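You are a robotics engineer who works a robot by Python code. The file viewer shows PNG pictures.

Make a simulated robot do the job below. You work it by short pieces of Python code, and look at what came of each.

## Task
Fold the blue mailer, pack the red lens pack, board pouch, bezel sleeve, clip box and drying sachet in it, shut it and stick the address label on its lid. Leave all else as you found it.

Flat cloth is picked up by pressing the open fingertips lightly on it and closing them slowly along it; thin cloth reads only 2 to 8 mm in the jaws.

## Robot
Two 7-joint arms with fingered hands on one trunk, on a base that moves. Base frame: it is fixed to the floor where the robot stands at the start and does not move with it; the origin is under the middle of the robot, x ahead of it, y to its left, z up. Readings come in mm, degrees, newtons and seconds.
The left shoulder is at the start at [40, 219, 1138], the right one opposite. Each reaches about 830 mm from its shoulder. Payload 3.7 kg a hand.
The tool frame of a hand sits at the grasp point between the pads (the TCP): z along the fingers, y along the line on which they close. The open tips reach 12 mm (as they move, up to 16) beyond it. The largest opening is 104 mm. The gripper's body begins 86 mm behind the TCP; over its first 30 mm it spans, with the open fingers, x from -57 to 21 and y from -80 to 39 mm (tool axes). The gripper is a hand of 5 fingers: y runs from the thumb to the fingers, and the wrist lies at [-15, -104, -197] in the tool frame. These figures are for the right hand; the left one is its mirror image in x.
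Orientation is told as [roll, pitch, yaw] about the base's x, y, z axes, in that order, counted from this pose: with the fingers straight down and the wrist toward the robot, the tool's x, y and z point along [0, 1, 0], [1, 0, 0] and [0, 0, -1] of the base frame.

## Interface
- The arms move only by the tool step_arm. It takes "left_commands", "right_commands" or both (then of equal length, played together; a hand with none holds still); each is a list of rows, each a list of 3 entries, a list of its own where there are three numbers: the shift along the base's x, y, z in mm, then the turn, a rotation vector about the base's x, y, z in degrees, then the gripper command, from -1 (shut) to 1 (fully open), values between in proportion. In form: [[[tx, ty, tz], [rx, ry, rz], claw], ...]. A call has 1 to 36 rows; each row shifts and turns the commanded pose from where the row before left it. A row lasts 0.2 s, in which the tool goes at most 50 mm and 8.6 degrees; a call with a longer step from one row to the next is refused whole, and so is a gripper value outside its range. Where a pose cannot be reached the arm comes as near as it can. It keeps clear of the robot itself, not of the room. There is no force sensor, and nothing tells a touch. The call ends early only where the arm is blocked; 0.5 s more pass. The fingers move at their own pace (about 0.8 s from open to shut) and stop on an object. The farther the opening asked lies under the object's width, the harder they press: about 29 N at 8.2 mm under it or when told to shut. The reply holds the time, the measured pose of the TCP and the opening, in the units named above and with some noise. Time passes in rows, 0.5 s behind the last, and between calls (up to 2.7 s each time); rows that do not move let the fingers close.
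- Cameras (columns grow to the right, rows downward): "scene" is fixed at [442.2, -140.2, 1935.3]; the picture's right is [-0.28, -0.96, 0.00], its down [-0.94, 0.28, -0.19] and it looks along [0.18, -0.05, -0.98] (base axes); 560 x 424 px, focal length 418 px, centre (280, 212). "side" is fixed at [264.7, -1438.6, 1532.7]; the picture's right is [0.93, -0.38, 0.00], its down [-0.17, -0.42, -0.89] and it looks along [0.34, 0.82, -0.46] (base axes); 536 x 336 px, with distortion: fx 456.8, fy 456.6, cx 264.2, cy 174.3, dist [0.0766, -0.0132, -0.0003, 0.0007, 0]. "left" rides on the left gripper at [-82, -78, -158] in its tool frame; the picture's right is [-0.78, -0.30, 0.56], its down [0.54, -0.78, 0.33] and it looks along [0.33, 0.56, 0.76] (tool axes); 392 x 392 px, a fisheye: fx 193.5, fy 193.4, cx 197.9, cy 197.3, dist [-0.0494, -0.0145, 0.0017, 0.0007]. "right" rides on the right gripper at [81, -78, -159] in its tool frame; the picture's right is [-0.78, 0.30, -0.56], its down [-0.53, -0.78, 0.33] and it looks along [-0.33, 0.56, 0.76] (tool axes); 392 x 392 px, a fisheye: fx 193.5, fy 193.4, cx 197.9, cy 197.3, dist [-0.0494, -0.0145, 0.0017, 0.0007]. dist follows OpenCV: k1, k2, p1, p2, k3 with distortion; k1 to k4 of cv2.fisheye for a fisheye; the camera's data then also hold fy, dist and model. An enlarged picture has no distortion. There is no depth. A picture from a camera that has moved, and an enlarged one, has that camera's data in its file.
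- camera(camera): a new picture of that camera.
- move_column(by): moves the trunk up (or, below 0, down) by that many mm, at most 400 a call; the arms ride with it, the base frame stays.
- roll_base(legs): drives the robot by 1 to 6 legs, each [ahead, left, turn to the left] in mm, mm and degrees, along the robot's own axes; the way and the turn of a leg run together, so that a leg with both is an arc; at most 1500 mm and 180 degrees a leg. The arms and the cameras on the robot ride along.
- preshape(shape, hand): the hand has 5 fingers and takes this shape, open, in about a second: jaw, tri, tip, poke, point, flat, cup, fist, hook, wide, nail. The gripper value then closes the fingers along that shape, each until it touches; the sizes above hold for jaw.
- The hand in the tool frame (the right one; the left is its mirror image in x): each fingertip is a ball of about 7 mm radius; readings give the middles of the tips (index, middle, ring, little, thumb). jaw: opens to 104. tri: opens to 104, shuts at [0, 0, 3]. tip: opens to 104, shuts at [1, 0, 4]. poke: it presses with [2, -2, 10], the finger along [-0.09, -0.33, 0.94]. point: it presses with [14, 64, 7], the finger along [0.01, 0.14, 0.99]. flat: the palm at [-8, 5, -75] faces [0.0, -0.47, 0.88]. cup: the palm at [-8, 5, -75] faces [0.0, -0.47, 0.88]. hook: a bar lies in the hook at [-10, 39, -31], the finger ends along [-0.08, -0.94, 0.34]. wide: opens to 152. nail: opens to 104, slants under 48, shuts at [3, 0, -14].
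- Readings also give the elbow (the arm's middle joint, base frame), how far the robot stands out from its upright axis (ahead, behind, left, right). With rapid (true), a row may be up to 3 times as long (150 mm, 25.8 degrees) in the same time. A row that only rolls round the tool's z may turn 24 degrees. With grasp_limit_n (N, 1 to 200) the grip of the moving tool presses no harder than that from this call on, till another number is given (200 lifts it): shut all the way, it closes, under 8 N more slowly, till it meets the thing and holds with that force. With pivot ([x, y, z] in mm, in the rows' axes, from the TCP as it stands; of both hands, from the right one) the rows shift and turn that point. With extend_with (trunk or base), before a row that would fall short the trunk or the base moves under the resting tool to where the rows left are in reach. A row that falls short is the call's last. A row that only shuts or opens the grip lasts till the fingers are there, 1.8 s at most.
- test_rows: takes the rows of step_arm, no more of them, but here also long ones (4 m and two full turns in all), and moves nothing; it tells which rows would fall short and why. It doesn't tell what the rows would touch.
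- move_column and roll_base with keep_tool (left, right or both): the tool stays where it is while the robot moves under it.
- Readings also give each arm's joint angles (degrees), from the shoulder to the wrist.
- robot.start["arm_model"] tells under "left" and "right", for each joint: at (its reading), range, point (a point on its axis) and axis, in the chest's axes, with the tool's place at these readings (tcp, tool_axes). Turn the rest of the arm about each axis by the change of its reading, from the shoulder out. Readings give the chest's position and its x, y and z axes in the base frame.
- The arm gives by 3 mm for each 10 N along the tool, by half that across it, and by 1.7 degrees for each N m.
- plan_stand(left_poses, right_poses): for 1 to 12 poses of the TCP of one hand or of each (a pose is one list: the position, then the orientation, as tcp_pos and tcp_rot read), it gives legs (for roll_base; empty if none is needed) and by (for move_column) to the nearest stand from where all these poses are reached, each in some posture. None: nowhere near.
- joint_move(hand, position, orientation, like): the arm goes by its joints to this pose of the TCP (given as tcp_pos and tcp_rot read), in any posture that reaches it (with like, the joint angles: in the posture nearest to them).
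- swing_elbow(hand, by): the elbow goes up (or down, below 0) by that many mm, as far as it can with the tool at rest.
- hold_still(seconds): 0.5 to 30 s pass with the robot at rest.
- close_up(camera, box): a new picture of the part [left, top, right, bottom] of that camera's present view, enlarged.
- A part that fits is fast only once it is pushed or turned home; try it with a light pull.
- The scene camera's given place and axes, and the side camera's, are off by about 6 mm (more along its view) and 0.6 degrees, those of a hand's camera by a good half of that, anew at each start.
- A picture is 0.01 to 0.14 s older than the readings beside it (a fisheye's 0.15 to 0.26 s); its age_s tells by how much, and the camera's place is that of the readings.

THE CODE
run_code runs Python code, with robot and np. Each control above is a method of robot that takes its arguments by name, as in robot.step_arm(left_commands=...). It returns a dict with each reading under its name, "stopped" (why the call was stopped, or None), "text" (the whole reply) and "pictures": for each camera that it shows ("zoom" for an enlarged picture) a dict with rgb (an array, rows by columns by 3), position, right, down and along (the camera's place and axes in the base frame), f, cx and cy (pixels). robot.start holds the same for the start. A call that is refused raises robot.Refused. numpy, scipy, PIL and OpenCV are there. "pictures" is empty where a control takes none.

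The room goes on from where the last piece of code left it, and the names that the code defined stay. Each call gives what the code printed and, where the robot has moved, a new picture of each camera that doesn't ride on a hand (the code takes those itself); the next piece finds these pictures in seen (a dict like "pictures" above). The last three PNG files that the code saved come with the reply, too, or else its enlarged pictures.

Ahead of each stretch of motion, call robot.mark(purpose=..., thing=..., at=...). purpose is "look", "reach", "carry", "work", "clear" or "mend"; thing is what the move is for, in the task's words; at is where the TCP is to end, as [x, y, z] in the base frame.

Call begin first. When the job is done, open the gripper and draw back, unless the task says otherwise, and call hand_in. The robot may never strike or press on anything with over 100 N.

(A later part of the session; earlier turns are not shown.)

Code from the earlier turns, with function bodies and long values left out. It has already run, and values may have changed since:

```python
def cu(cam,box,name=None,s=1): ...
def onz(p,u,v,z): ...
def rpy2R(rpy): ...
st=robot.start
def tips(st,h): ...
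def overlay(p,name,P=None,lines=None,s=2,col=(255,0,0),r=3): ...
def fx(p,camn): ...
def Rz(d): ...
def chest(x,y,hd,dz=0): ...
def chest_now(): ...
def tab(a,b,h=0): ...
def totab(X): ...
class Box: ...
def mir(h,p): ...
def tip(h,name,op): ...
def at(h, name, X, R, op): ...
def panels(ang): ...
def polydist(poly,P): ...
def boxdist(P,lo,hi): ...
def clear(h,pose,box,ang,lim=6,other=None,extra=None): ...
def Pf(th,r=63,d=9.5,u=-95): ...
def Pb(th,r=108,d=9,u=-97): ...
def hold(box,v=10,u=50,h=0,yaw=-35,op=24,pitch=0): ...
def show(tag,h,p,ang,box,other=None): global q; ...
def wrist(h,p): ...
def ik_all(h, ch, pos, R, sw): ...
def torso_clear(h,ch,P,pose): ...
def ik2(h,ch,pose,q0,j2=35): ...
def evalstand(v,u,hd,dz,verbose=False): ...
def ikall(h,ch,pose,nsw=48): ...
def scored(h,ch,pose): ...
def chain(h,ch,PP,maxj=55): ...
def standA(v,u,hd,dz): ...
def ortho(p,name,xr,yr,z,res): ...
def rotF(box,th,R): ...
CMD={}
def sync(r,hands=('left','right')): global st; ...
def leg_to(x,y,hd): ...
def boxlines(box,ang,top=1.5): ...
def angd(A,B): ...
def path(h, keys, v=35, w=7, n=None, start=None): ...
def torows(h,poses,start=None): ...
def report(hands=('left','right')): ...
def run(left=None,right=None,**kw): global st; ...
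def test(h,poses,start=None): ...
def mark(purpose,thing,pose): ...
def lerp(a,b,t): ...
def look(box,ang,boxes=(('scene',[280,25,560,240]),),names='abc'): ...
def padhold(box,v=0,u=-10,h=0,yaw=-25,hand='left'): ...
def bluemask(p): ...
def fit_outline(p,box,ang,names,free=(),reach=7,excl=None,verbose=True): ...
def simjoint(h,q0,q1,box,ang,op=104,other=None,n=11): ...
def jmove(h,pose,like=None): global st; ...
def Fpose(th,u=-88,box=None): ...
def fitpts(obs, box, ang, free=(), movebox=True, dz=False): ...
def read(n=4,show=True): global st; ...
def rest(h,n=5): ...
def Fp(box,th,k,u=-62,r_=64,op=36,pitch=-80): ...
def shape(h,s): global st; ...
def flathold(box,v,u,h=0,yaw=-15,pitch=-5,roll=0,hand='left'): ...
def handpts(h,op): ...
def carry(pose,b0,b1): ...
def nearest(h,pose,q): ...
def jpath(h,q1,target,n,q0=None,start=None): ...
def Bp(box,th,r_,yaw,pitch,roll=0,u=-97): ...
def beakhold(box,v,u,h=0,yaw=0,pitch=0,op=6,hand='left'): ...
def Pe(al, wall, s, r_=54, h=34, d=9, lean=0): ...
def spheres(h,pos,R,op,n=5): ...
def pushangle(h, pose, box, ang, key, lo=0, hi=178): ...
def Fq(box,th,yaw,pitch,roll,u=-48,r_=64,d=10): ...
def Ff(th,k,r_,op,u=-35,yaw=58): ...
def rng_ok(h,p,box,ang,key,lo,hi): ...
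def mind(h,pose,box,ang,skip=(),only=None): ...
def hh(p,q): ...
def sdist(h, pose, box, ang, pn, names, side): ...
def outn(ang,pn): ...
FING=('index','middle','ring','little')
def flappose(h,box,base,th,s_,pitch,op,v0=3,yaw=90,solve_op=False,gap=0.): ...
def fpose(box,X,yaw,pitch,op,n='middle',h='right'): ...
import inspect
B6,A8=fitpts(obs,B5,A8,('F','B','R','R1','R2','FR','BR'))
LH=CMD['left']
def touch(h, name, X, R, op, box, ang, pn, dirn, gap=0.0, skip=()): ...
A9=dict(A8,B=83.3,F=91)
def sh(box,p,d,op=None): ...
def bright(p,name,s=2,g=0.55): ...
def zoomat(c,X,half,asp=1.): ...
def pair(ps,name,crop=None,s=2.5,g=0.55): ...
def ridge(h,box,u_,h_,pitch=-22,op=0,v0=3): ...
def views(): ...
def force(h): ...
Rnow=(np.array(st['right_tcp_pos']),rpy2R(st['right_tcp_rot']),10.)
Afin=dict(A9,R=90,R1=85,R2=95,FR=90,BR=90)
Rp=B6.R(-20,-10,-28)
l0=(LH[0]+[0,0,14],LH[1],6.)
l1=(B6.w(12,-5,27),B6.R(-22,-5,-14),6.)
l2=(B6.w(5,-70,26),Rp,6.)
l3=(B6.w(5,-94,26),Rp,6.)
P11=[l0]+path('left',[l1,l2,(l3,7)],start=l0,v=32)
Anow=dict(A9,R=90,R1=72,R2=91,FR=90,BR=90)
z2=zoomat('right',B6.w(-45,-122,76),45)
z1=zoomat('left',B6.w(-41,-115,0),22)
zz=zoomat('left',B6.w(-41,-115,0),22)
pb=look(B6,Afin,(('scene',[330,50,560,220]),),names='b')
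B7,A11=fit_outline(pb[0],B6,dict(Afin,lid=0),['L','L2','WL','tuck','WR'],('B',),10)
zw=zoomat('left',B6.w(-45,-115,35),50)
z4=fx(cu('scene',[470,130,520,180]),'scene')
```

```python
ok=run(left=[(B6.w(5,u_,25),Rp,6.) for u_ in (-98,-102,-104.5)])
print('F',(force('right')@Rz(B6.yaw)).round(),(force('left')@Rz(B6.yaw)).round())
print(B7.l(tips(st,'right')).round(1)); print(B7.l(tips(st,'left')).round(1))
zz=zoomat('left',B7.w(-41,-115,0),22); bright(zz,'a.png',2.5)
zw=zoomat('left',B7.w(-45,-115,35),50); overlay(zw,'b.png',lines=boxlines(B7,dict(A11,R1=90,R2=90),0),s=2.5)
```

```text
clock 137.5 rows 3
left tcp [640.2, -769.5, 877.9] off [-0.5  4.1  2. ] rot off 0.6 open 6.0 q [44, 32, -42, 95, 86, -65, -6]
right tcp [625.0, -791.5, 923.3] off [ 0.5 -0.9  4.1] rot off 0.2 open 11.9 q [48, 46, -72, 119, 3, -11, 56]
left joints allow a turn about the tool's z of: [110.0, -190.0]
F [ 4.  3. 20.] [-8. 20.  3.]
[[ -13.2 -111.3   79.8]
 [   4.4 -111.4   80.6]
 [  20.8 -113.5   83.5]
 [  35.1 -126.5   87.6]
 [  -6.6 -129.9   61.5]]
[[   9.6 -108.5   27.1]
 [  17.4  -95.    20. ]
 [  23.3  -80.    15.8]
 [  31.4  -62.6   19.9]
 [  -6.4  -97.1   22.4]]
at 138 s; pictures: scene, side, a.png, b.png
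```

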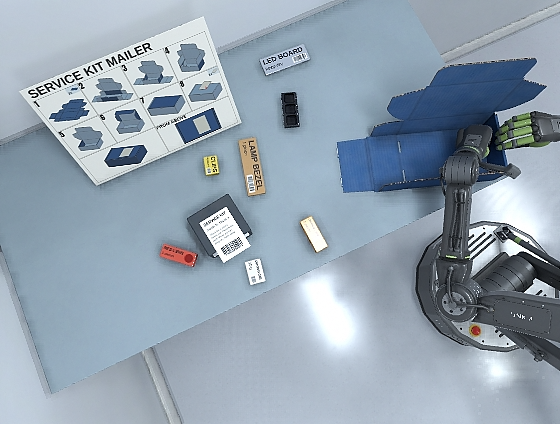

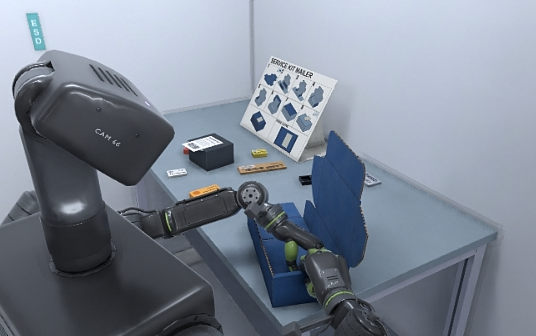

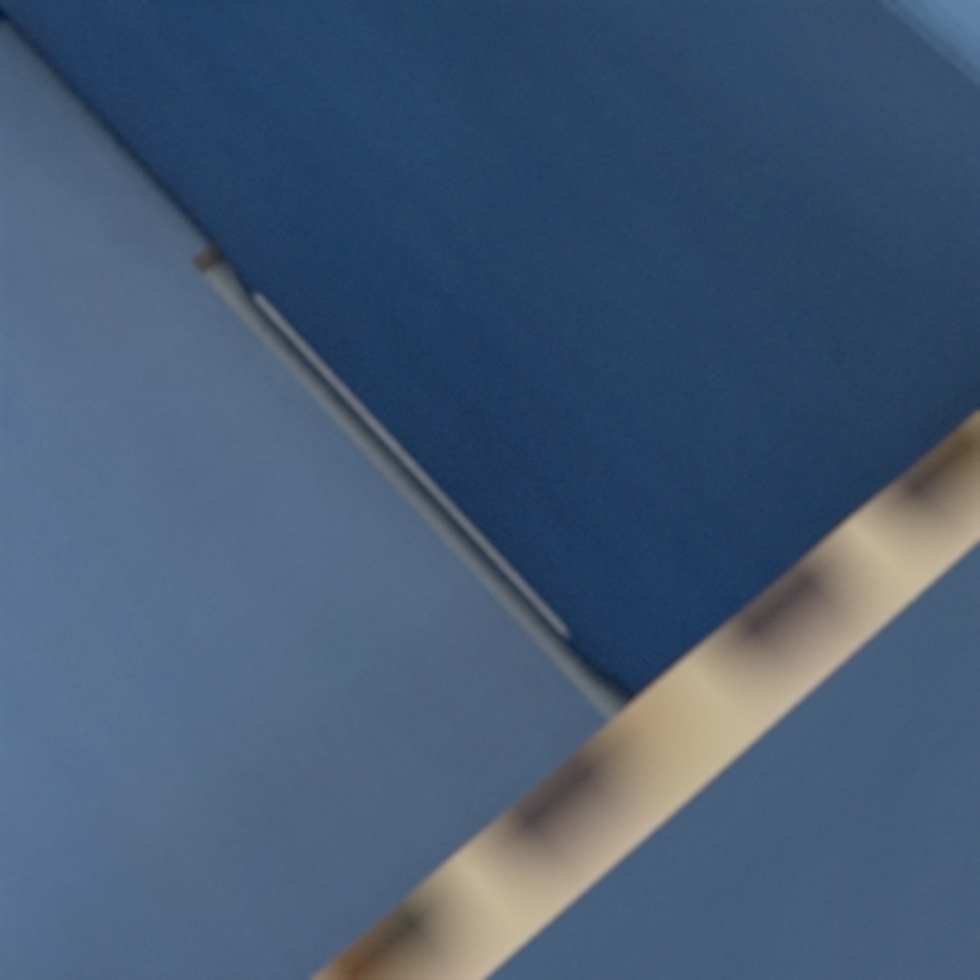

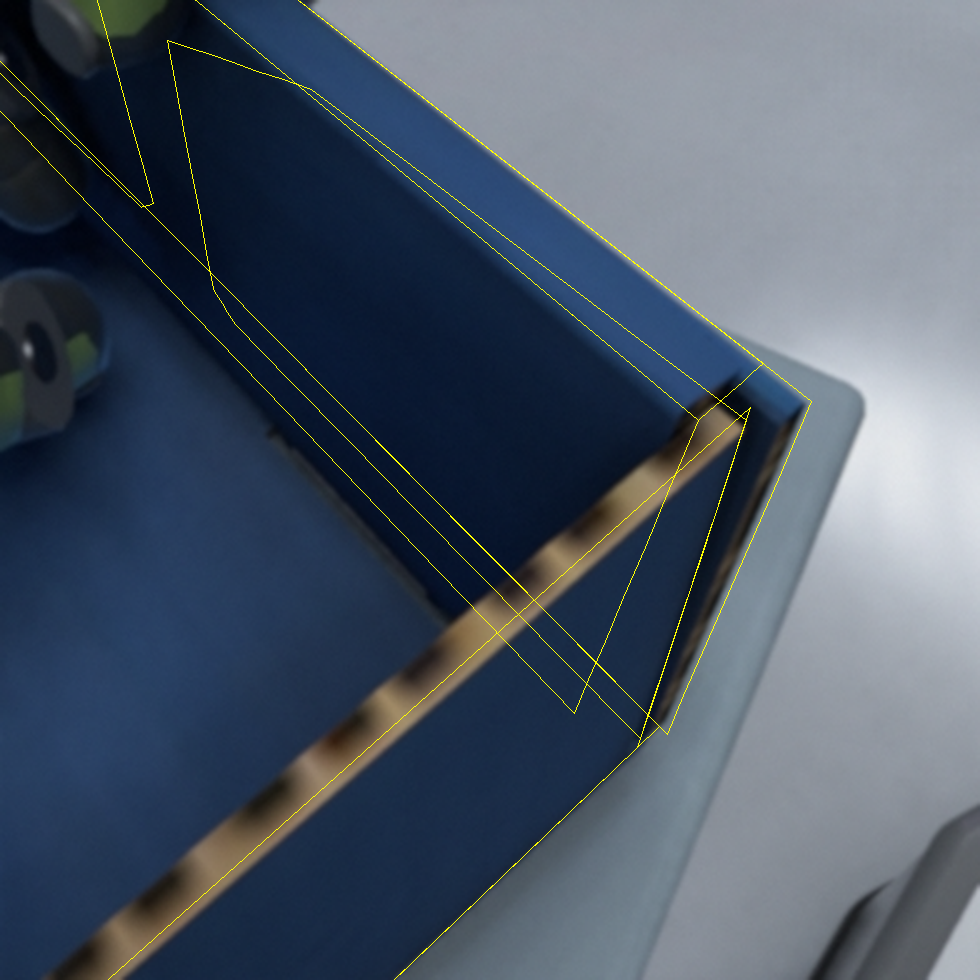

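```python
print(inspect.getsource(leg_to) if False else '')
AR=dict(F=90,B=86,WR=8,R=90,R1=90,R2=90,FR=90,BR=90)
def Lposes(box,A):
    out={}
    BLk=[(-10,-100,-48),(25,-92,-46),(60,-75,-44),(95,-55,-41),(134,-36,-38)]
    out['BL']=[at('left','index',box.w(Pe(al,1,1,55,34)),box.R(y,p),0) for al,y,p in BLk]
    FLk=[(-14,-66,-37),(25,-72,-37),(60,-82,-37),(95,-94,-37),(130,-104,-37)]
    out['FL']=[at('left','thumb',box.w(Pe(al,-1,1,54,42)),box.R(y,p),70) for al,y,p in FLk]
    out['flap']=[(box.w(-20,u_,h_),box.R(-90,p),op) for u_,h_,p,op in [(280,-30,-75,10),(240,68,-58,70),(188,103,-45,86),(140,112,-34,80),(98,85,-17,56),(106,46,0,40),(118,36,1,10)]]
    return out
def Rposes(box): return [beakhold(box,15,-50,0,24,0,hand='right'),(box.w(5,100,26),box.R(20,-10,28),6.),(box.w(-20,-50,150),box.R(24,0),6.)]
import itertools
res=[]
for psi,a_,b_ in [(28,98,170),(36,108,175),(45,120,180)]:
    bx=Box(np.r_[tab(a_,b_)[:2],850.9],psi); LP=Lposes(bx,AR); LL=LP['BL'][::2]+LP['FL'][::2]+LP['flap'][::1]
    for v_,u_,hd in itertools.product((-440,-380),(300,380),(-45,-30,-15)):
        X=bx.w(v_,u_,0); ch=chest(X[0],X[1],psi+hd,0)
        sl=min((scored('left',ch,p)[2].max() if len(scored('left',ch,p)[2]) else -99) for p in LL)
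        sr=min((scored('right',ch,p)[2].max() if len(scored('right',ch,p)[2]) else -99) for p in Rposes(bx))
        res.append((round(min(sl,sr)),round(sl),round(sr),psi,v_,u_,hd,X[:2].round().tolist(),totab(X)[:2].round().tolist()))
for r in sorted(res,reverse=True)[:16]: print(r)
```

```text
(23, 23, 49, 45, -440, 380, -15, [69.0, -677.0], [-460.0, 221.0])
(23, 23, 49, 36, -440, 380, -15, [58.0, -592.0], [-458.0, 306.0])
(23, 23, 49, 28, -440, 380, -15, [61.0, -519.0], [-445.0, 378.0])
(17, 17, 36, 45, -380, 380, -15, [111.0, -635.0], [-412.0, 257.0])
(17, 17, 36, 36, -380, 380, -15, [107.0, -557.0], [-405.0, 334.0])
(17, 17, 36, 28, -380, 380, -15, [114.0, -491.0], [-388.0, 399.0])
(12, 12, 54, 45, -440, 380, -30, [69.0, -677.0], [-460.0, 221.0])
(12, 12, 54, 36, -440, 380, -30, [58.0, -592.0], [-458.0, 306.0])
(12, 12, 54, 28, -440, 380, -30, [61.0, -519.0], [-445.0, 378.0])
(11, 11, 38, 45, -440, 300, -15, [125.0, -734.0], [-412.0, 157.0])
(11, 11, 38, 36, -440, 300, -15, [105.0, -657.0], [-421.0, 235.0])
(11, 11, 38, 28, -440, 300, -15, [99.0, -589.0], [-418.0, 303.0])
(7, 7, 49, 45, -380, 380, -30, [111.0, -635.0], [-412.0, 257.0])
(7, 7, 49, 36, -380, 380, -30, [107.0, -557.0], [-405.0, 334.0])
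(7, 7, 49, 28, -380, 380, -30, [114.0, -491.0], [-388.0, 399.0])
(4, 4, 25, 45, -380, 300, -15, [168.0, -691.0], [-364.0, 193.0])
at 138 s; pictures: none, as the robot has not moved
```

```python
psi=30; bx=Box(np.r_[tab(100,172)[:2],850.9],psi); LP=Lposes(bx,AR); LL=LP['BL']+LP['BL'][::-1][1:3]+LP['FL']+LP['FL'][::-1][1:4]+LP['flap']
res=[]
for v_,u_,hd,dz in itertools.product((-500,-450,-400),(340,400,460),(-25,-12,0),(0,60)):
    X=bx.w(v_,u_,0); ch=chest(X[0],X[1],psi+hd,dz)
    sl=[(lambda m:m.max() if len(m) else -99)(scored('left',ch,p)[2]) for p in LP['BL'][::2]+LP['FL'][::2]+LP['flap'][::2]]
    sr=[(lambda m:m.max() if len(m) else -99)(scored('right',ch,p)[2]) for p in Rposes(bx)]
    res.append((round(min(min(sl),min(sr))),v_,u_,hd,dz,np.round(sl).astype(int).tolist(),np.round(sr).astype(int).tolist(),X[:2].round().tolist()))
res.sort(reverse=True)
for r in res[:10]: print(r)
_,v_,u_,hd,dz=res[0][:5]; X=bx.w(v_,u_,0); ch=chest(X[0],X[1],psi+hd,dz)
sc,c_=chain('left',ch,LL,maxj=70); print(sc)
for q,e,m in c_: print(q.round(),e.round(),round(m))
```

```text
(27, -450, 400, -25, 60, [37, 49, 35, 27, 43, 41, 48, 39, 45, 38], [62, 59, 58], [40.0, -524.0])
(27, -500, 400, -25, 0, [33, 49, 38, 27, 47, 41, 51, 44, 45, 38], [50, 52, 52], [-3.0, -549.0])
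(26, -450, 460, -25, 0, [34, 46, 26, 31, 46, 32, 48, 41, 35, 28], [53, 54, 49], [10.0, -472.0])
(26, -450, 340, -12, 60, [26, 51, 32, 27, 46, 34, 42, 45, 38, 31], [54, 49, 41], [70.0, -576.0])
(24, -450, 460, -25, 60, [30, 48, 24, 37, 44, 29, 46, 47, 34, 26], [47, 55, 53], [10.0, -472.0])
(24, -500, 340, -25, 60, [27, 54, 47, 24, 44, 50, 39, 44, 55, 48], [52, 49, 57], [27.0, -601.0])
(23, -400, 460, -25, 0, [34, 43, 23, 27, 40, 33, 48, 32, 34, 28], [60, 55, 50], [53.0, -447.0])
(22, -400, 460, -25, 60, [36, 46, 22, 33, 43, 31, 45, 38, 34, 27], [61, 57, 54], [53.0, -447.0])
(22, -400, 400, -25, 60, [38, 43, 32, 22, 35, 42, 48, 30, 45, 38], [65, 57, 52], [83.0, -499.0])
(21, -450, 400, -12, 0, [29, 46, 22, 30, 40, 24, 48, 46, 28, 21], [60, 51, 51], [40.0, -524.0])
-28.951136644072
[  70.   24. -108.   47.   22.   54.   54.] [ 328. -166. 1089.] 37
[ 61.  35. -90.  72.   9.  30.  55.] [ 284. -118. 1065.] 38
[ 44.  35. -71.  92. -20.  -3.  74.] [ 238. -120. 1006.] 46
[ 30.  21. -58.  99. -19. -34.  56.] [ 215. -191.  942.] 44
[ 53.  12. -87.  90. -22. -68.  89.] [ 310. -236. 1009.] 35
[ 30.  21. -58.  99. -19. -34.  56.] [ 215. -191.  942.] 44
[ 44.  35. -71.  92. -20.  -3.  74.] [ 238. -120. 1006.] 46
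[ 13.  11. -44. 117.   5. -45.  13.] [ 142. -247.  895.] 27
[ 17.  14. -39. 112.  25. -42.  -1.] [ 165. -230.  905.] 32
[ 25.  13. -36. 101.  50. -41. -23.] [ 201. -230.  921.] 36
[ 33.   9. -36.  87.  71. -47. -44.] [ 242. -249.  941.] 32
[ 41.   7. -42.  74.  87. -49. -57.] [ 280. -261.  969.] 30
[ 33.   9. -36.  87.  71. -47. -44.] [ 242. -249.  941.] 32
[ 19.   4. -25. 101.  48. -50. -33.] [ 180. -281.  903.] 27
[  3. -18. -11. 112.  30. -60. -45.] [ 105. -404.  899.] -29
[  12.  -13.   36.   65.   91. -100. -109.] [ 148. -353.  895.] 1
[ 10. -19.  24.  99.  74. -90. -80.] [ 140. -391.  902.] -10
[ 14. -14.   7. 105.  59. -82. -61.] [ 165. -371.  904.] 4
[ 22. -15.  -2. 101.  44. -82. -50.] [ 203. -376.  922.] 8
[ 32. -14. -15.  89.  33. -82. -38.] [ 249. -369.  949.] 9
[ 38. -15. -20.  79.  24. -89. -34.] [ 271. -374.  968.] 8
[ 36. -14. -20.  80.  24. -90. -34.] [ 266. -368.  962.] 9
at 138 s; pictures: none, as the robot has not moved
```

```python
Rnow=(np.array(st['right_tcp_pos']),rpy2R(st['right_tcp_rot']),10.)
def robo(x,y,hd): return Box([x,y,0],hd)
RB0=robo(220.7,-978.6,21.4)
wl=(RB0.w(420,265,1015),RB0.R(-45,-30),0.)
P12=path('left',[((B7.w(4,-75,30),Rp,6.),16),(B7.w(-8,-20,85),B7.R(-18,-12,-16),6.),(B7.w(-70,35,140),B7.R(-16,-22,-5),3.),wl],v=42)
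for p in P12: print(B7.l(p[0]).round(),clear('left',p,B7,AR,lim=8),round(hh(Rnow,p)))
test('left',P12)
mark('clear','mailer',wl)
ok=run(left=P12)
z4=zoomat('scene',B7.w(0,-115,20),36); bright(z4,'a.png',2)
```

```text
[  6. -92.  26.] ['base:ringN 6', 'BR:indexN 7', 'R2:indexN 3'] 10
[  4. -74.  30.] [] 23
[ -1. -49.  53.] [] 41
[ -8. -20.  85.] [] 67
[-24.   4. 109.] [] 94
[-52.  24. 130.] [] 125
[-82.  41. 145.] [] 155
[-116.   55.  157.] [] 186
[-154.   65.  164.] [] 217
every row is in reach
left fingertips at the last pose, as now bent (base frame): [[519.0, -588.0, 1016.0], [528.0, -573.0, 1017.0], [533.0, -557.0, 1021.0], [536.0, -542.0, 1033.0], [506.0, -576.0, 1007.0]]
clock 141.2 rows 9
left tcp [513.7, -578.3, 1015.5] off [-1.4  0.3  0.5] rot off 0.2 open 0.3 q [-12, 74, 22, 125, 105, -42, -24]
right tcp [623.6, -790.2, 923.4] off [-0.9  0.4  4.2] rot off 0.3 open 11.9 q [48, 45, -72, 118, 2, -11, 56]
left joints allow a turn about the tool's z of: [180.0, -190.0]
at 142 s; pictures: scene, side, a.png
```

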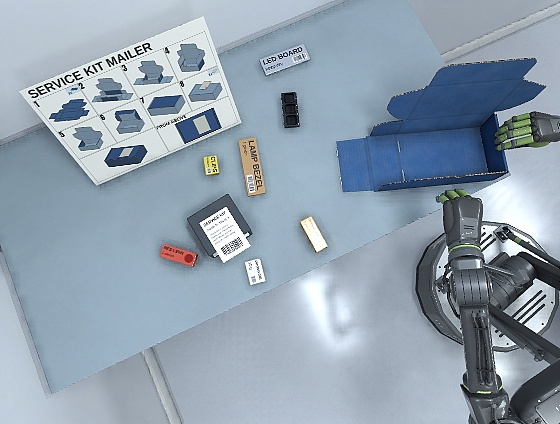

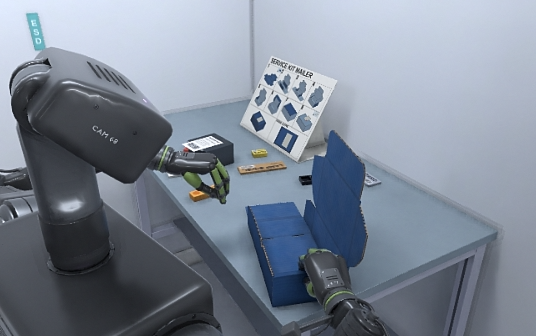

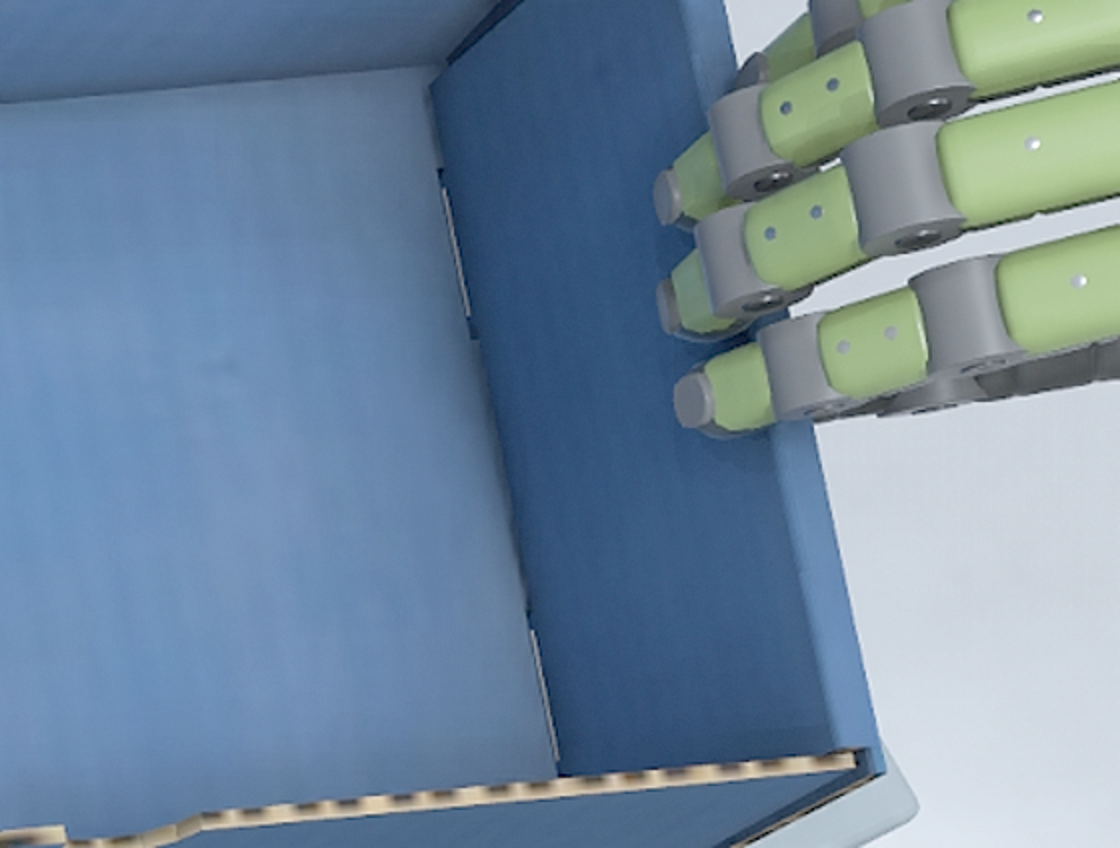

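```python
p=fx(cu('scene',[330,50,560,220]),'scene')
B7,A11=fit_outline(p,B7,dict(A11,R1=90,R2=90),['L','L2','WL','tuck','WR','F'],('B','F'),8)
r0=(np.array(st['right_tcp_pos'])+[0,0,2],CMD['right'][1],18.)
r1=(B7.w(-8,-120,72),B7.R(90,-30),34.)
r2=(B7.w(-8,-118.5,52),B7.R(90,-6),32.)
P13=[r0]+path('right',[r1,r2],start=r0,v=12)
for q in P13: print(B7.l(q[0]).round(),round(q[2]),clear('right',q,B7,A11,lim=5))
mark('reach','right wall of the mailer',r2)
ok=run(right=P13)
z4=zoomat('scene',B7.w(0,-115,20),36); bright(z4,'a.png',2)
pb=look(B7,A11,(('scene',[330,50,560,220]),),names='b')
```

```text
fit [655.23, -671.64, -11.63, 84.81, 90.3] n 200 med 0.51
[  -7. -123.   74.] 18 ['FR:thumb 4', 'R:thumb 0', 'R1:index 0', 'R2:index 0']
[  -7. -122.   74.] 26 ['R:thumb 3', 'R1:index 4', 'R2:index 4']
[  -8. -121.   73.] 32 []
[  -8. -120.   72.] 34 []
[  -8. -119.   70.] 34 []
[  -8. -119.   65.] 34 []
[  -8. -119.   59.] 33 []
[  -8. -118.   52.] 32 []
clock 146.3 rows 8
left tcp [514.5, -580.1, 1015.7] off [-0.6 -1.5  0.7] rot off 0.3 open 0.3 q [-13, 74, 21, 125, 104, -41, -24]
right tcp [625.3, -786.8, 902.7] off [ 1.8 -0.7 -0.2] rot off 0.1 open 32.1 q [97, 29, -109, 111, 62, -36, 41]
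right joints allow a turn about the tool's z of: [150.0, -10.0]
at 146 s; pictures: scene, side, a.png, b.png
```

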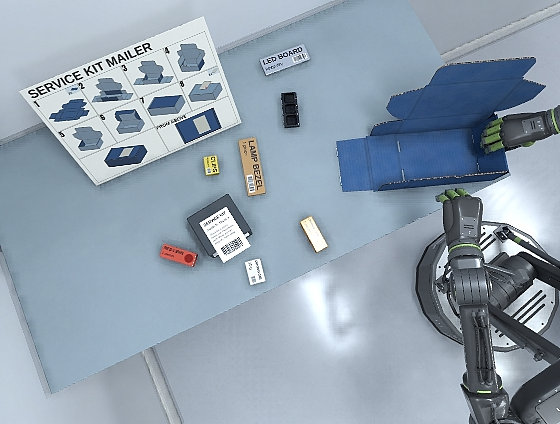

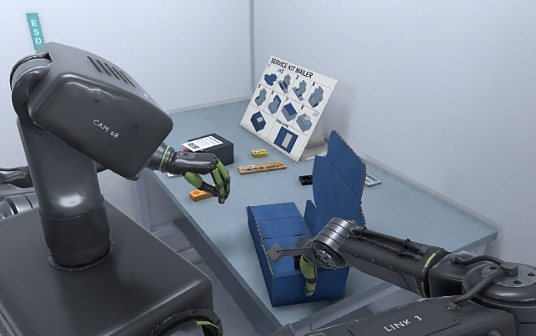

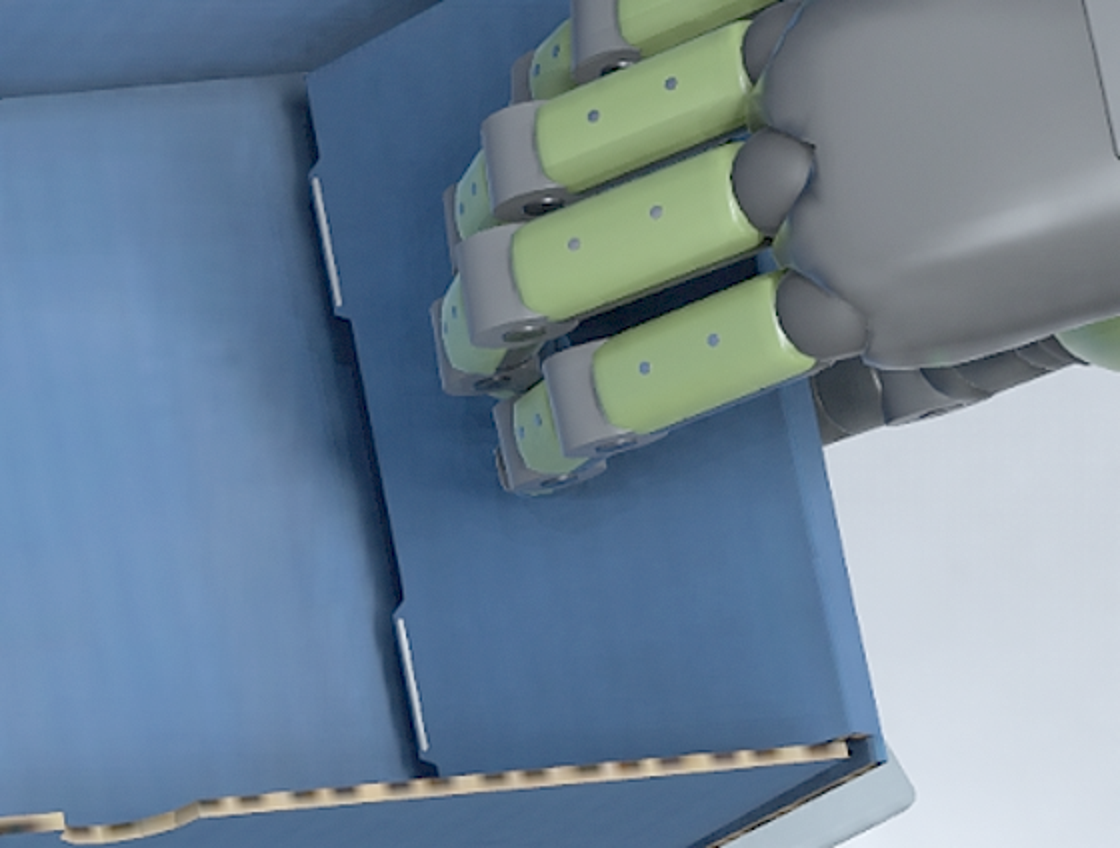

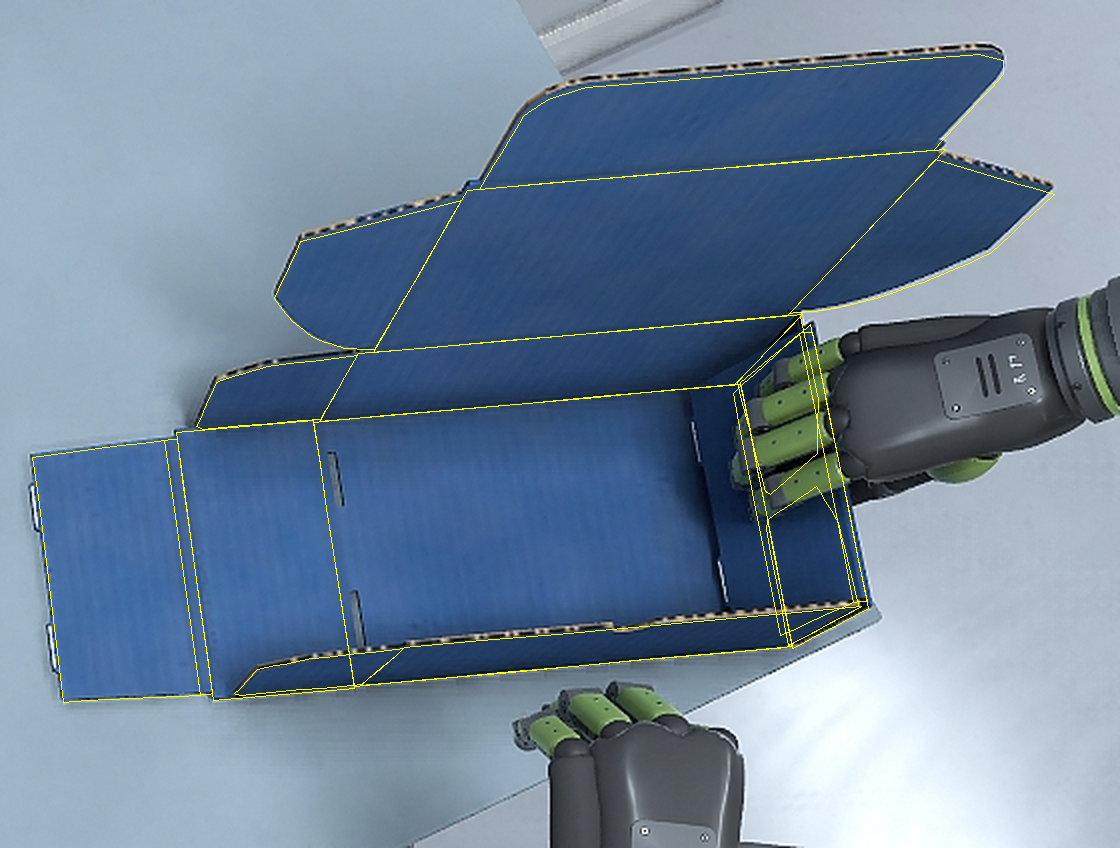

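```python
z2=zoomat('right',B7.w(-70,-119,76),33); bright(z2,'a.png',2.5)
z3=zoomat('side',B7.w(-62,-119,70),20); bright(z3,'b.png',2)
z4=zoomat('scene',B7.w(-70,-119,76),12); bright(z4,'c.png',2)
print(B7.l(tips(st,'right')).round(1))
B7,A12=fitpts([(pb[0],692,390,2,'R2',2),(pb[0],803,313,2,'B',3),(pb[0],33,455,2,'L2',2),(pb[0],63,701,2,'L2',3),(pb[0],870,606,2,'R',3),(pb[0],790,646,2,'R',0)],B7,dict(A11,R1=65,R2=92,B=84),('R2','B','R'))
```

```text
[[ -12.   -95.7   50.2]
 [   4.9  -95.9   50.2]
 [  21.7  -95.4   54. ]
 [  35.7  -94.4   66.3]
 [  -5.6 -142.6   46.6]]
fit [656.4, -671.7, -11.6, 93.1, 85.1, 89.3] res [ 0.  -0.3 -0.7  0.2 -0.3  0.1  0.1 -0.5 -0.   0.1  1.3  0.2]
at 146 s; pictures: a.png, b.png, c.png
```

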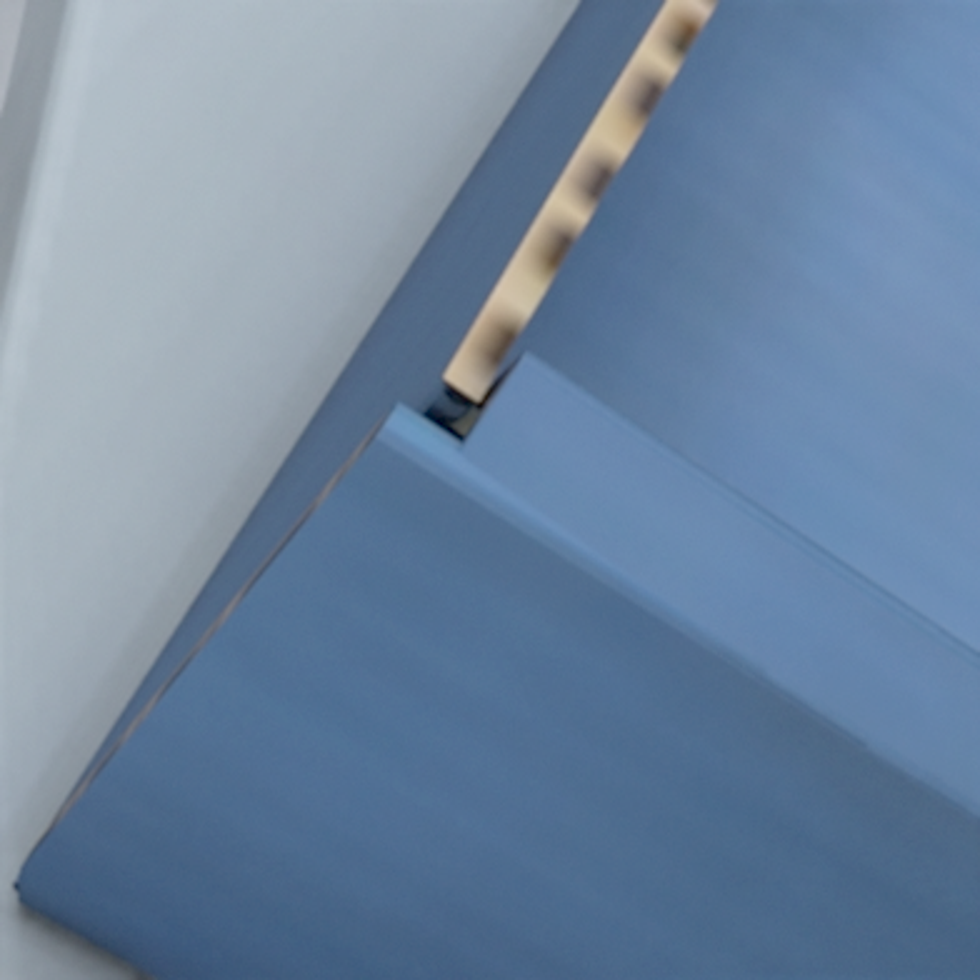

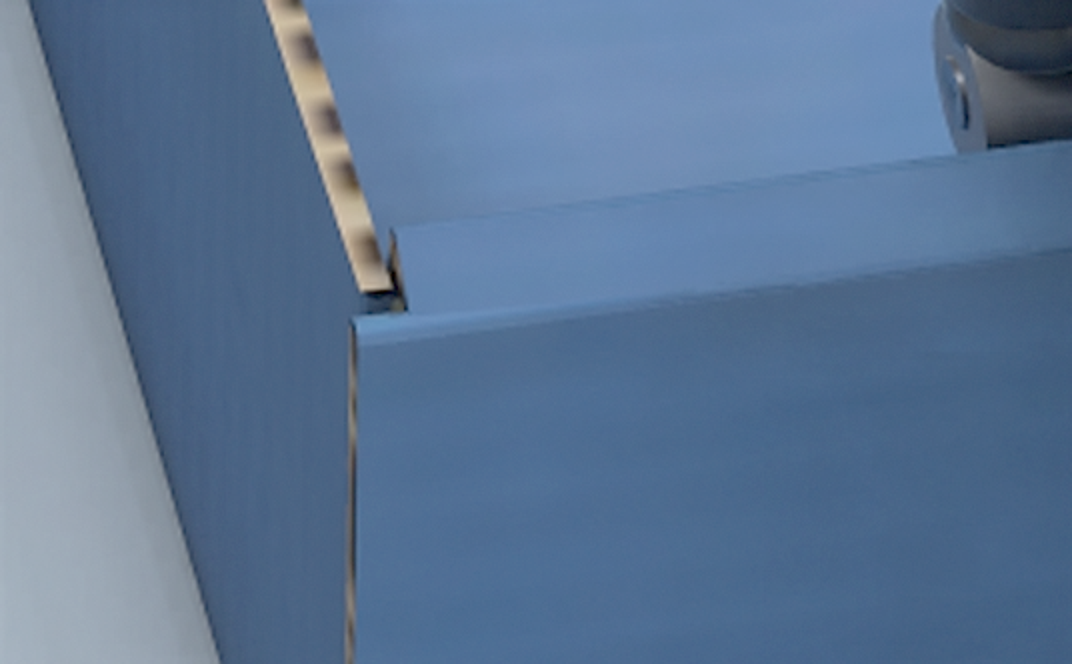

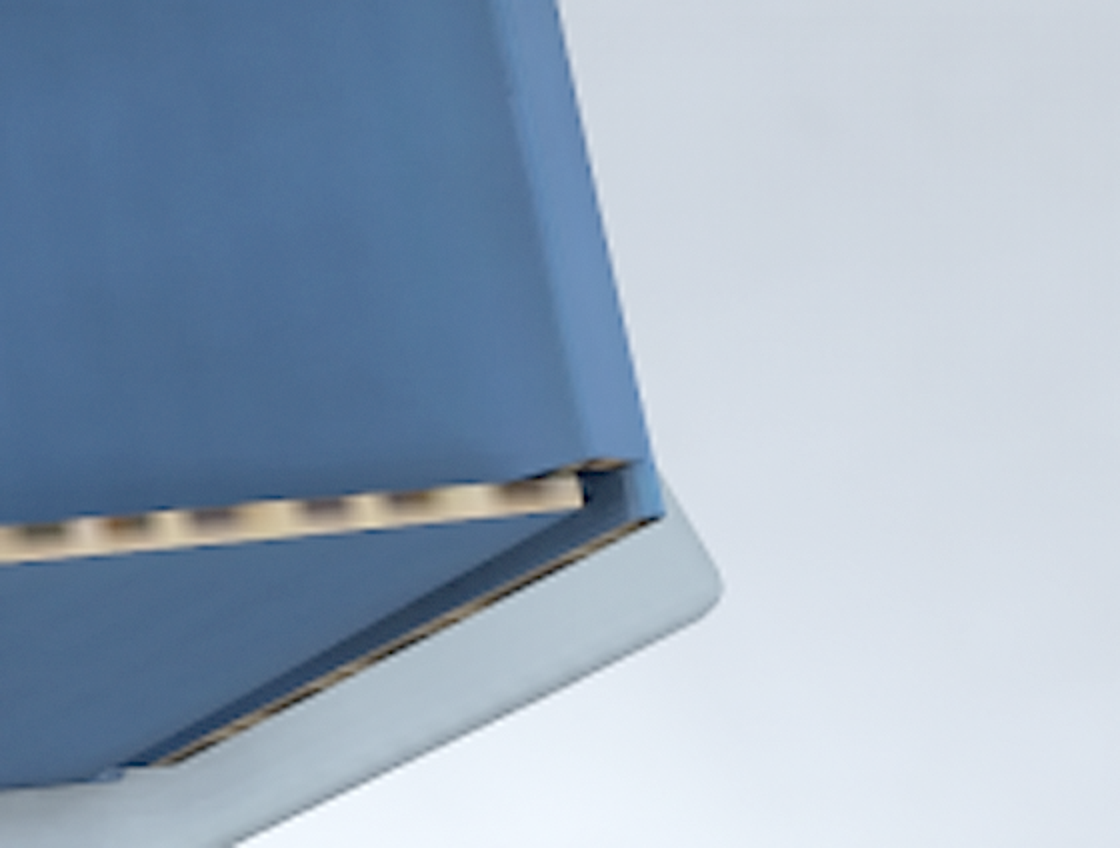

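```python
B7=Box([656.0,-671.7,850.9],-11.6)
def lowpose(h,box,v_,u_,R,op,h_=0.):
    N,P,r_=spheres(h,np.zeros(3),R,op,n=3); return (box.w(v_,u_,h_-(P[:,2]-r_).min()),R,op)
An=dict(A11,B=84,R=89,R1=60,R2=92)
for yaw,pit in [(-45,-15),(-50,-20),(-55,-20),(-55,-25),(-60,-25)]:
  for v_ in (0,10):
    q=lowpose('left',B7,v_,-2,B7.R(yaw,pit),6); m=scored('left',chest_now(),q)[2]
    print(yaw,pit,v_,B7.l(q[0]).round(1),mind('left',q,B7,dict(An,R=80,R1=45,R2=73),only=('F','B','lid','R2','FL','BL')),m.max().round())
Aq=dict(A11,B=84,R=80,R1=45,R2=73)
def under(ang,s_,yaw,pit,op,v_=-8):
    poly=panels(ang)['R2']; n=outn(ang,'R2'); a=(poly[0]+poly[1])/2; e=(poly[2]+poly[3])/2-a; e/=np.linalg.norm(e); R=B7.R(yaw,pit)
    for d in np.arange(30,5,-0.25):
        q=at('left','thumb',B7.w(a+e*s_-n*d+[v_,0,0]),R,op)
        N,P,r_=spheres('left',*q); sel=np.char.startswith(N,'thumb'); D=polydist(poly,B7.l(P[sel]))-r_[sel]
        if D.min()<0: return q,d
for ang in (Aq,dict(Aq,R=88,R1=45,R2=50),dict(Aq,R=90,R1=45,R2=20)):
  for yaw,pit,op in [(-60,-35,40),(-60,-45,30),(-75,-40,36),(-75,-50,30)]:
    q,d=under(ang,62,yaw,pit,op); m=scored('left',chest_now(),q)[2]
    print(ang['R2'],yaw,pit,op,d,B7.l(q[0]).round(),clear('left',q,B7,ang,lim=6),'fing',round(sdist('left',q,B7,ang,'R2',FING,1)),m.max().round() if len(m) else None)
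```

```text
-45 -15 0 [ 0.  -2.  15.8] (np.float64(21.3195568499125), 'F:thumb') 57.0
-45 -15 10 [10.  -2.  15.8] (np.float64(24.401666134615947), 'B:littleN') 57.0
-50 -20 0 [ 0.  -2.  16.7] (np.float64(18.6806824248601), 'F:thumb') 64.0
-50 -20 10 [10.  -2.  16.7] (np.float64(23.47471052572038), 'B:littleN') 63.0
-55 -20 0 [ 0.  -2.  16.7] (np.float64(22.348006029596945), 'F:thumb') 58.0
-55 -20 10 [10.  -2.  16.7] (np.float64(22.091348375725914), 'B:littleN') 57.0
-55 -25 0 [ 0.  -2.  17.5] (np.float64(13.394204348078986), 'F:wrist') 58.0
-55 -25 10 [10.  -2.  17.5] (np.float64(16.85048551991143), 'F:wrist') 57.0
-60 -25 0 [ 0.  -2.  17.5] (np.float64(16.98904237645916), 'F:wrist') 53.0
-60 -25 10 [10.  -2.  17.5] (np.float64(21.709142683167787), 'B:littleN') 53.0
73 -60 -35 40 30.0 [   3. -100.   51.] ['BR:middle -7', 'R:indexN -2', 'R1:middle 5', 'R2:thumb -12'] fing -23 57.0
73 -60 -45 30 30.0 [ -1. -94.  51.] ['F:wrist -7', 'FL:wrist 1', 'FR:index 3', 'BR:indexN -1', 'R2:thumb -10'] fing -19 45.0
73 -75 -40 36 30.0 [ -3. -99.  52.] ['FR:index -1', 'BR:middle -7', 'R:indexN 0', 'R1:middle 5', 'R2:thumb -12'] fing -21 46.0
73 -75 -50 30 30.0 [ -5. -94.  52.] ['F:wrist -12', 'FL:wrist -11', 'FR:index 1', 'BR:middleN 1', 'R2:index -8'] fing -16 39.0
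50 -60 -35 40 30.0 [  3. -78.  66.] ['R2:thumb -9'] fing -11 61.0
50 -60 -45 30 30.0 [ -1. -72.  66.] ['R2:middle -8'] fing -10 52.0
50 -75 -40 36 30.0 [ -3. -77.  67.] ['R2:index -8'] fing -9 42.0
50 -75 -50 30 25.5 [ -5. -71.  72.] ['FL:wrist 5', 'R2:index -2'] fing -2 35.0
20 -60 -35 40 21.25 [  3. -70. 106.] ['R2:thumb -0'] fing 11 59.0
20 -60 -45 30 15.75 [ -1. -66. 111.] ['R2:thumb -0'] fing 11 58.0
20 -75 -40 36 17.0 [ -3. -71. 111.] ['R2:thumb -0'] fing 18 42.0
20 -75 -50 30 13.25 [ -5. -67. 115.] ['R2:thumb -0'] fing 19 36.0
at 146 s; pictures: none, as the robot has not moved
```

```python
def under(ang,s_,yaw,pit,op,v_=-8,gap=0.):
    poly=panels(ang)['R2']; n=outn(ang,'R2'); a=(poly[0]+poly[1])/2; e=(poly[2]+poly[3])/2-a; e/=np.linalg.norm(e); R=B7.R(yaw,pit); best=None
    for d in np.arange(45,5,-0.25):
        q=at('left','thumb',B7.w(a+e*s_-n*d+[v_,0,0]),R,op)
        N,P,r_=spheres('left',*q); sel=np.char.startswith(N,'thumb'); D=polydist(poly,B7.l(P[sel]))-r_[sel]
        if D.min()<gap: return q,d
Aq=dict(A11,B=84,R=72,R1=42,R2=73)
print(panels(Aq)['R2'].round(1))
for ang,s_ in ((Aq,67),(dict(Aq,R=80,R1=45,R2=50),65),(dict(Aq,R=90,R1=45,R2=20),62)):
  for yaw,pit,op in [(-70,-48,40),(-80,-50,40),(-85,-54,40),(-75,-44,36)]:
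    q,d=under(ang,s_,yaw,pit,op,0); m=scored('left',chest_now(),q)[2]
    print(ang['R2'],yaw,pit,op,d,B7.l(q[0]).round(),clear('left',q,B7,ang,lim=8),'fing',round(sdist('left',q,B7,ang,'R2',FING,1)),m.max().round() if len(m) else None, 'hh',round(hh(ridge('right',B7,117+(90-ang['R'])*1.3,88,-48,op=10),q)))
```

```text
[[ -74.  -143.3   79.1]
 [  74.  -143.3   79.1]
 [  71.   -68.8   69.9]
 [ -71.   -68.8   69.9]]
73 -70 -48 40 27.0 [  6. -96.  66.] ['F:wrist 0', 'FL:wrist 2', 'BR:middleN 4', 'R2:index -1'] fing -1 47.0 hh 5
73 -80 -50 40 23.75 [  3. -95.  70.] ['R2:thumb -0'] fing 4 31.0 hh 7
73 -85 -54 40 21.5 [  1. -93.  73.] ['R2:thumb -0'] fing 9 21.0 hh 11
73 -75 -44 36 28.5 [  4. -96.  62.] ['BR:middleN -1', 'R2:index -8'] fing -8 43.0 hh 8
50 -70 -48 40 21.25 [  6. -80.  88.] ['R2:thumb -0'] fing 12 45.0 hh 10
50 -80 -50 40 19.5 [  3. -81.  90.] ['R2:thumb -0'] fing 15 29.0 hh 10
50 -85 -54 40 17.75 [  1. -79.  93.] ['R2:thumb -0'] fing 19 19.0 hh 14
50 -75 -44 36 22.0 [  4. -81.  84.] ['R2:thumb -0'] fing 6 40.0 hh 10
20 -70 -48 40 15.0 [  6. -70. 116.] ['R2:thumb -0'] fing 25 44.0 hh 15
20 -80 -50 40 14.0 [  3. -70. 118.] ['R2:thumb -0'] fing 28 28.0 hh 16
20 -85 -54 40 12.5 [  1. -70. 120.] ['R2:thumb -0'] fing 31 18.0 hh 21
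20 -75 -44 36 15.75 [  4. -70. 113.] ['R2:thumb -0'] fing 20 39.0 hh 12
at 146 s; pictures: none, as the robot has not moved
```

```python
lh=lowpose('left',B7,2,0,B7.R(-55,-20),6); lhp=(lh[0]-[0,0,8],lh[1],6.)
PL=path('left',[(B7.w(-50,35,135),B7.R(-35,-24),6.),(B7.w(0,3,60),B7.R(-53,-20),6.),((lh[0]+[0,0,6],lh[1],6.),22),(lhp,7)],v=42)
ra=(B7.w(-8,-111,72),B7.R(90,-15),30.)
rb=ridge('right',B7,104,91,-28,op=17)
rc=ridge('right',B7,109.2,85.5,-30,op=10)
PR=path('right',[ra,rb,(rc,4)],v=10,n=len(PL))
for q,w in zip(PL,PR): print(B7.l(q[0]).round(),clear('left',q,B7,An,lim=6),B7.l(w[0]).round(),clear('right',w,B7,An,lim=1))
PR2=path('right',[ridge('right',B7,115,83.5,-30,op=10),ridge('right',B7,136,82.5,-30,op=10)],v=5,start=rc)
test('left',PL)
mark('mend','right roll flap of the mailer',PR2[-1])
ok=run(left=PL,right=PR+PR2)
print('F',(force('right')@Rz(B7.yaw)).round(),(force('left')@Rz(B7.yaw)).round())
print(B7.l(tips(st,'right')).round(1))
pb=look(B7,Aq,(('scene',[420,80,560,200]),('side',[230,200,410,336]),('left',None)))
```

```text
[-121.   56.  161.] [] [  -9. -115.   57.] []
[-89.  49. 153.] [] [  -8. -113.   62.] []
[-62.  40. 141.] [] [  -8. -111.   67.] ['R:thumb 1']
[-38.  29. 125.] [] [  -8. -111.   71.] ['R:thumb -0']
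[-15.  14.  96.] [] [  -8. -112.   77.] ['R:thumb -1']
[-1.  4. 65.] [] [  -8. -115.   82.] ['R:thumb -1', 'R1:thumb 0']
[ 1.  1. 40.] [] [  -8. -118.   86.] ['R:thumb -0', 'R1:thumb -0']
[ 2.  0. 22.] ['base:thumbN 5'] [  -8. -120.   87.] ['R:thumb -0', 'R1:thumb -0']
[ 2.  0. 13.] ['base:thumb -2', 'table:thumbN -1', 'frame:thumbN -1'] [  -8. -121.   86.] ['R:thumb -1', 'R1:thumb -1']
[2. 0. 9.] ['base:thumb -6', 'table:thumbN -5', 'frame:thumbN -5'] [  -8. -122.   83.] ['R:thumb -2', 'R1:thumb -1', 'R2:middle 1']
every row is in reach
left fingertips at the last pose, as now bent (base frame): [[650.0, -675.0, 858.0], [666.0, -672.0, 858.0], [683.0, -664.0, 861.0], [697.0, -657.0, 874.0], [661.0, -682.0, 867.0]]
clock 150.5 rows 16
left tcp [657.1, -673.5, 859.9] off [-0.9 -1.4  0.3] rot off 0.4 open 4.1 q [48, 33, -38, 74, 101, -77, -68]
right tcp [618.5, -815.7, 935.7] off [ 0.2 -0.3  4.8] rot off 0.5 open 9.7 q [77, 48, -94, 125, 26, -26, 53]
left joints allow a turn about the tool's z of: [110.0, -220.0]
right joints allow a turn about the tool's z of: [130.0, -200.0]
F [ 1.  5. 20.] [ -4. -10.   2.]
[[ -12.9 -142.1   86.3]
 [   3.  -140.1   88.2]
 [  19.6 -136.5   92. ]
 [  33.3 -142.6  102.9]
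 [  -6.7 -158.6   75.6]]
at 150 s; pictures: scene, side, a.png, b.png, c.png
```

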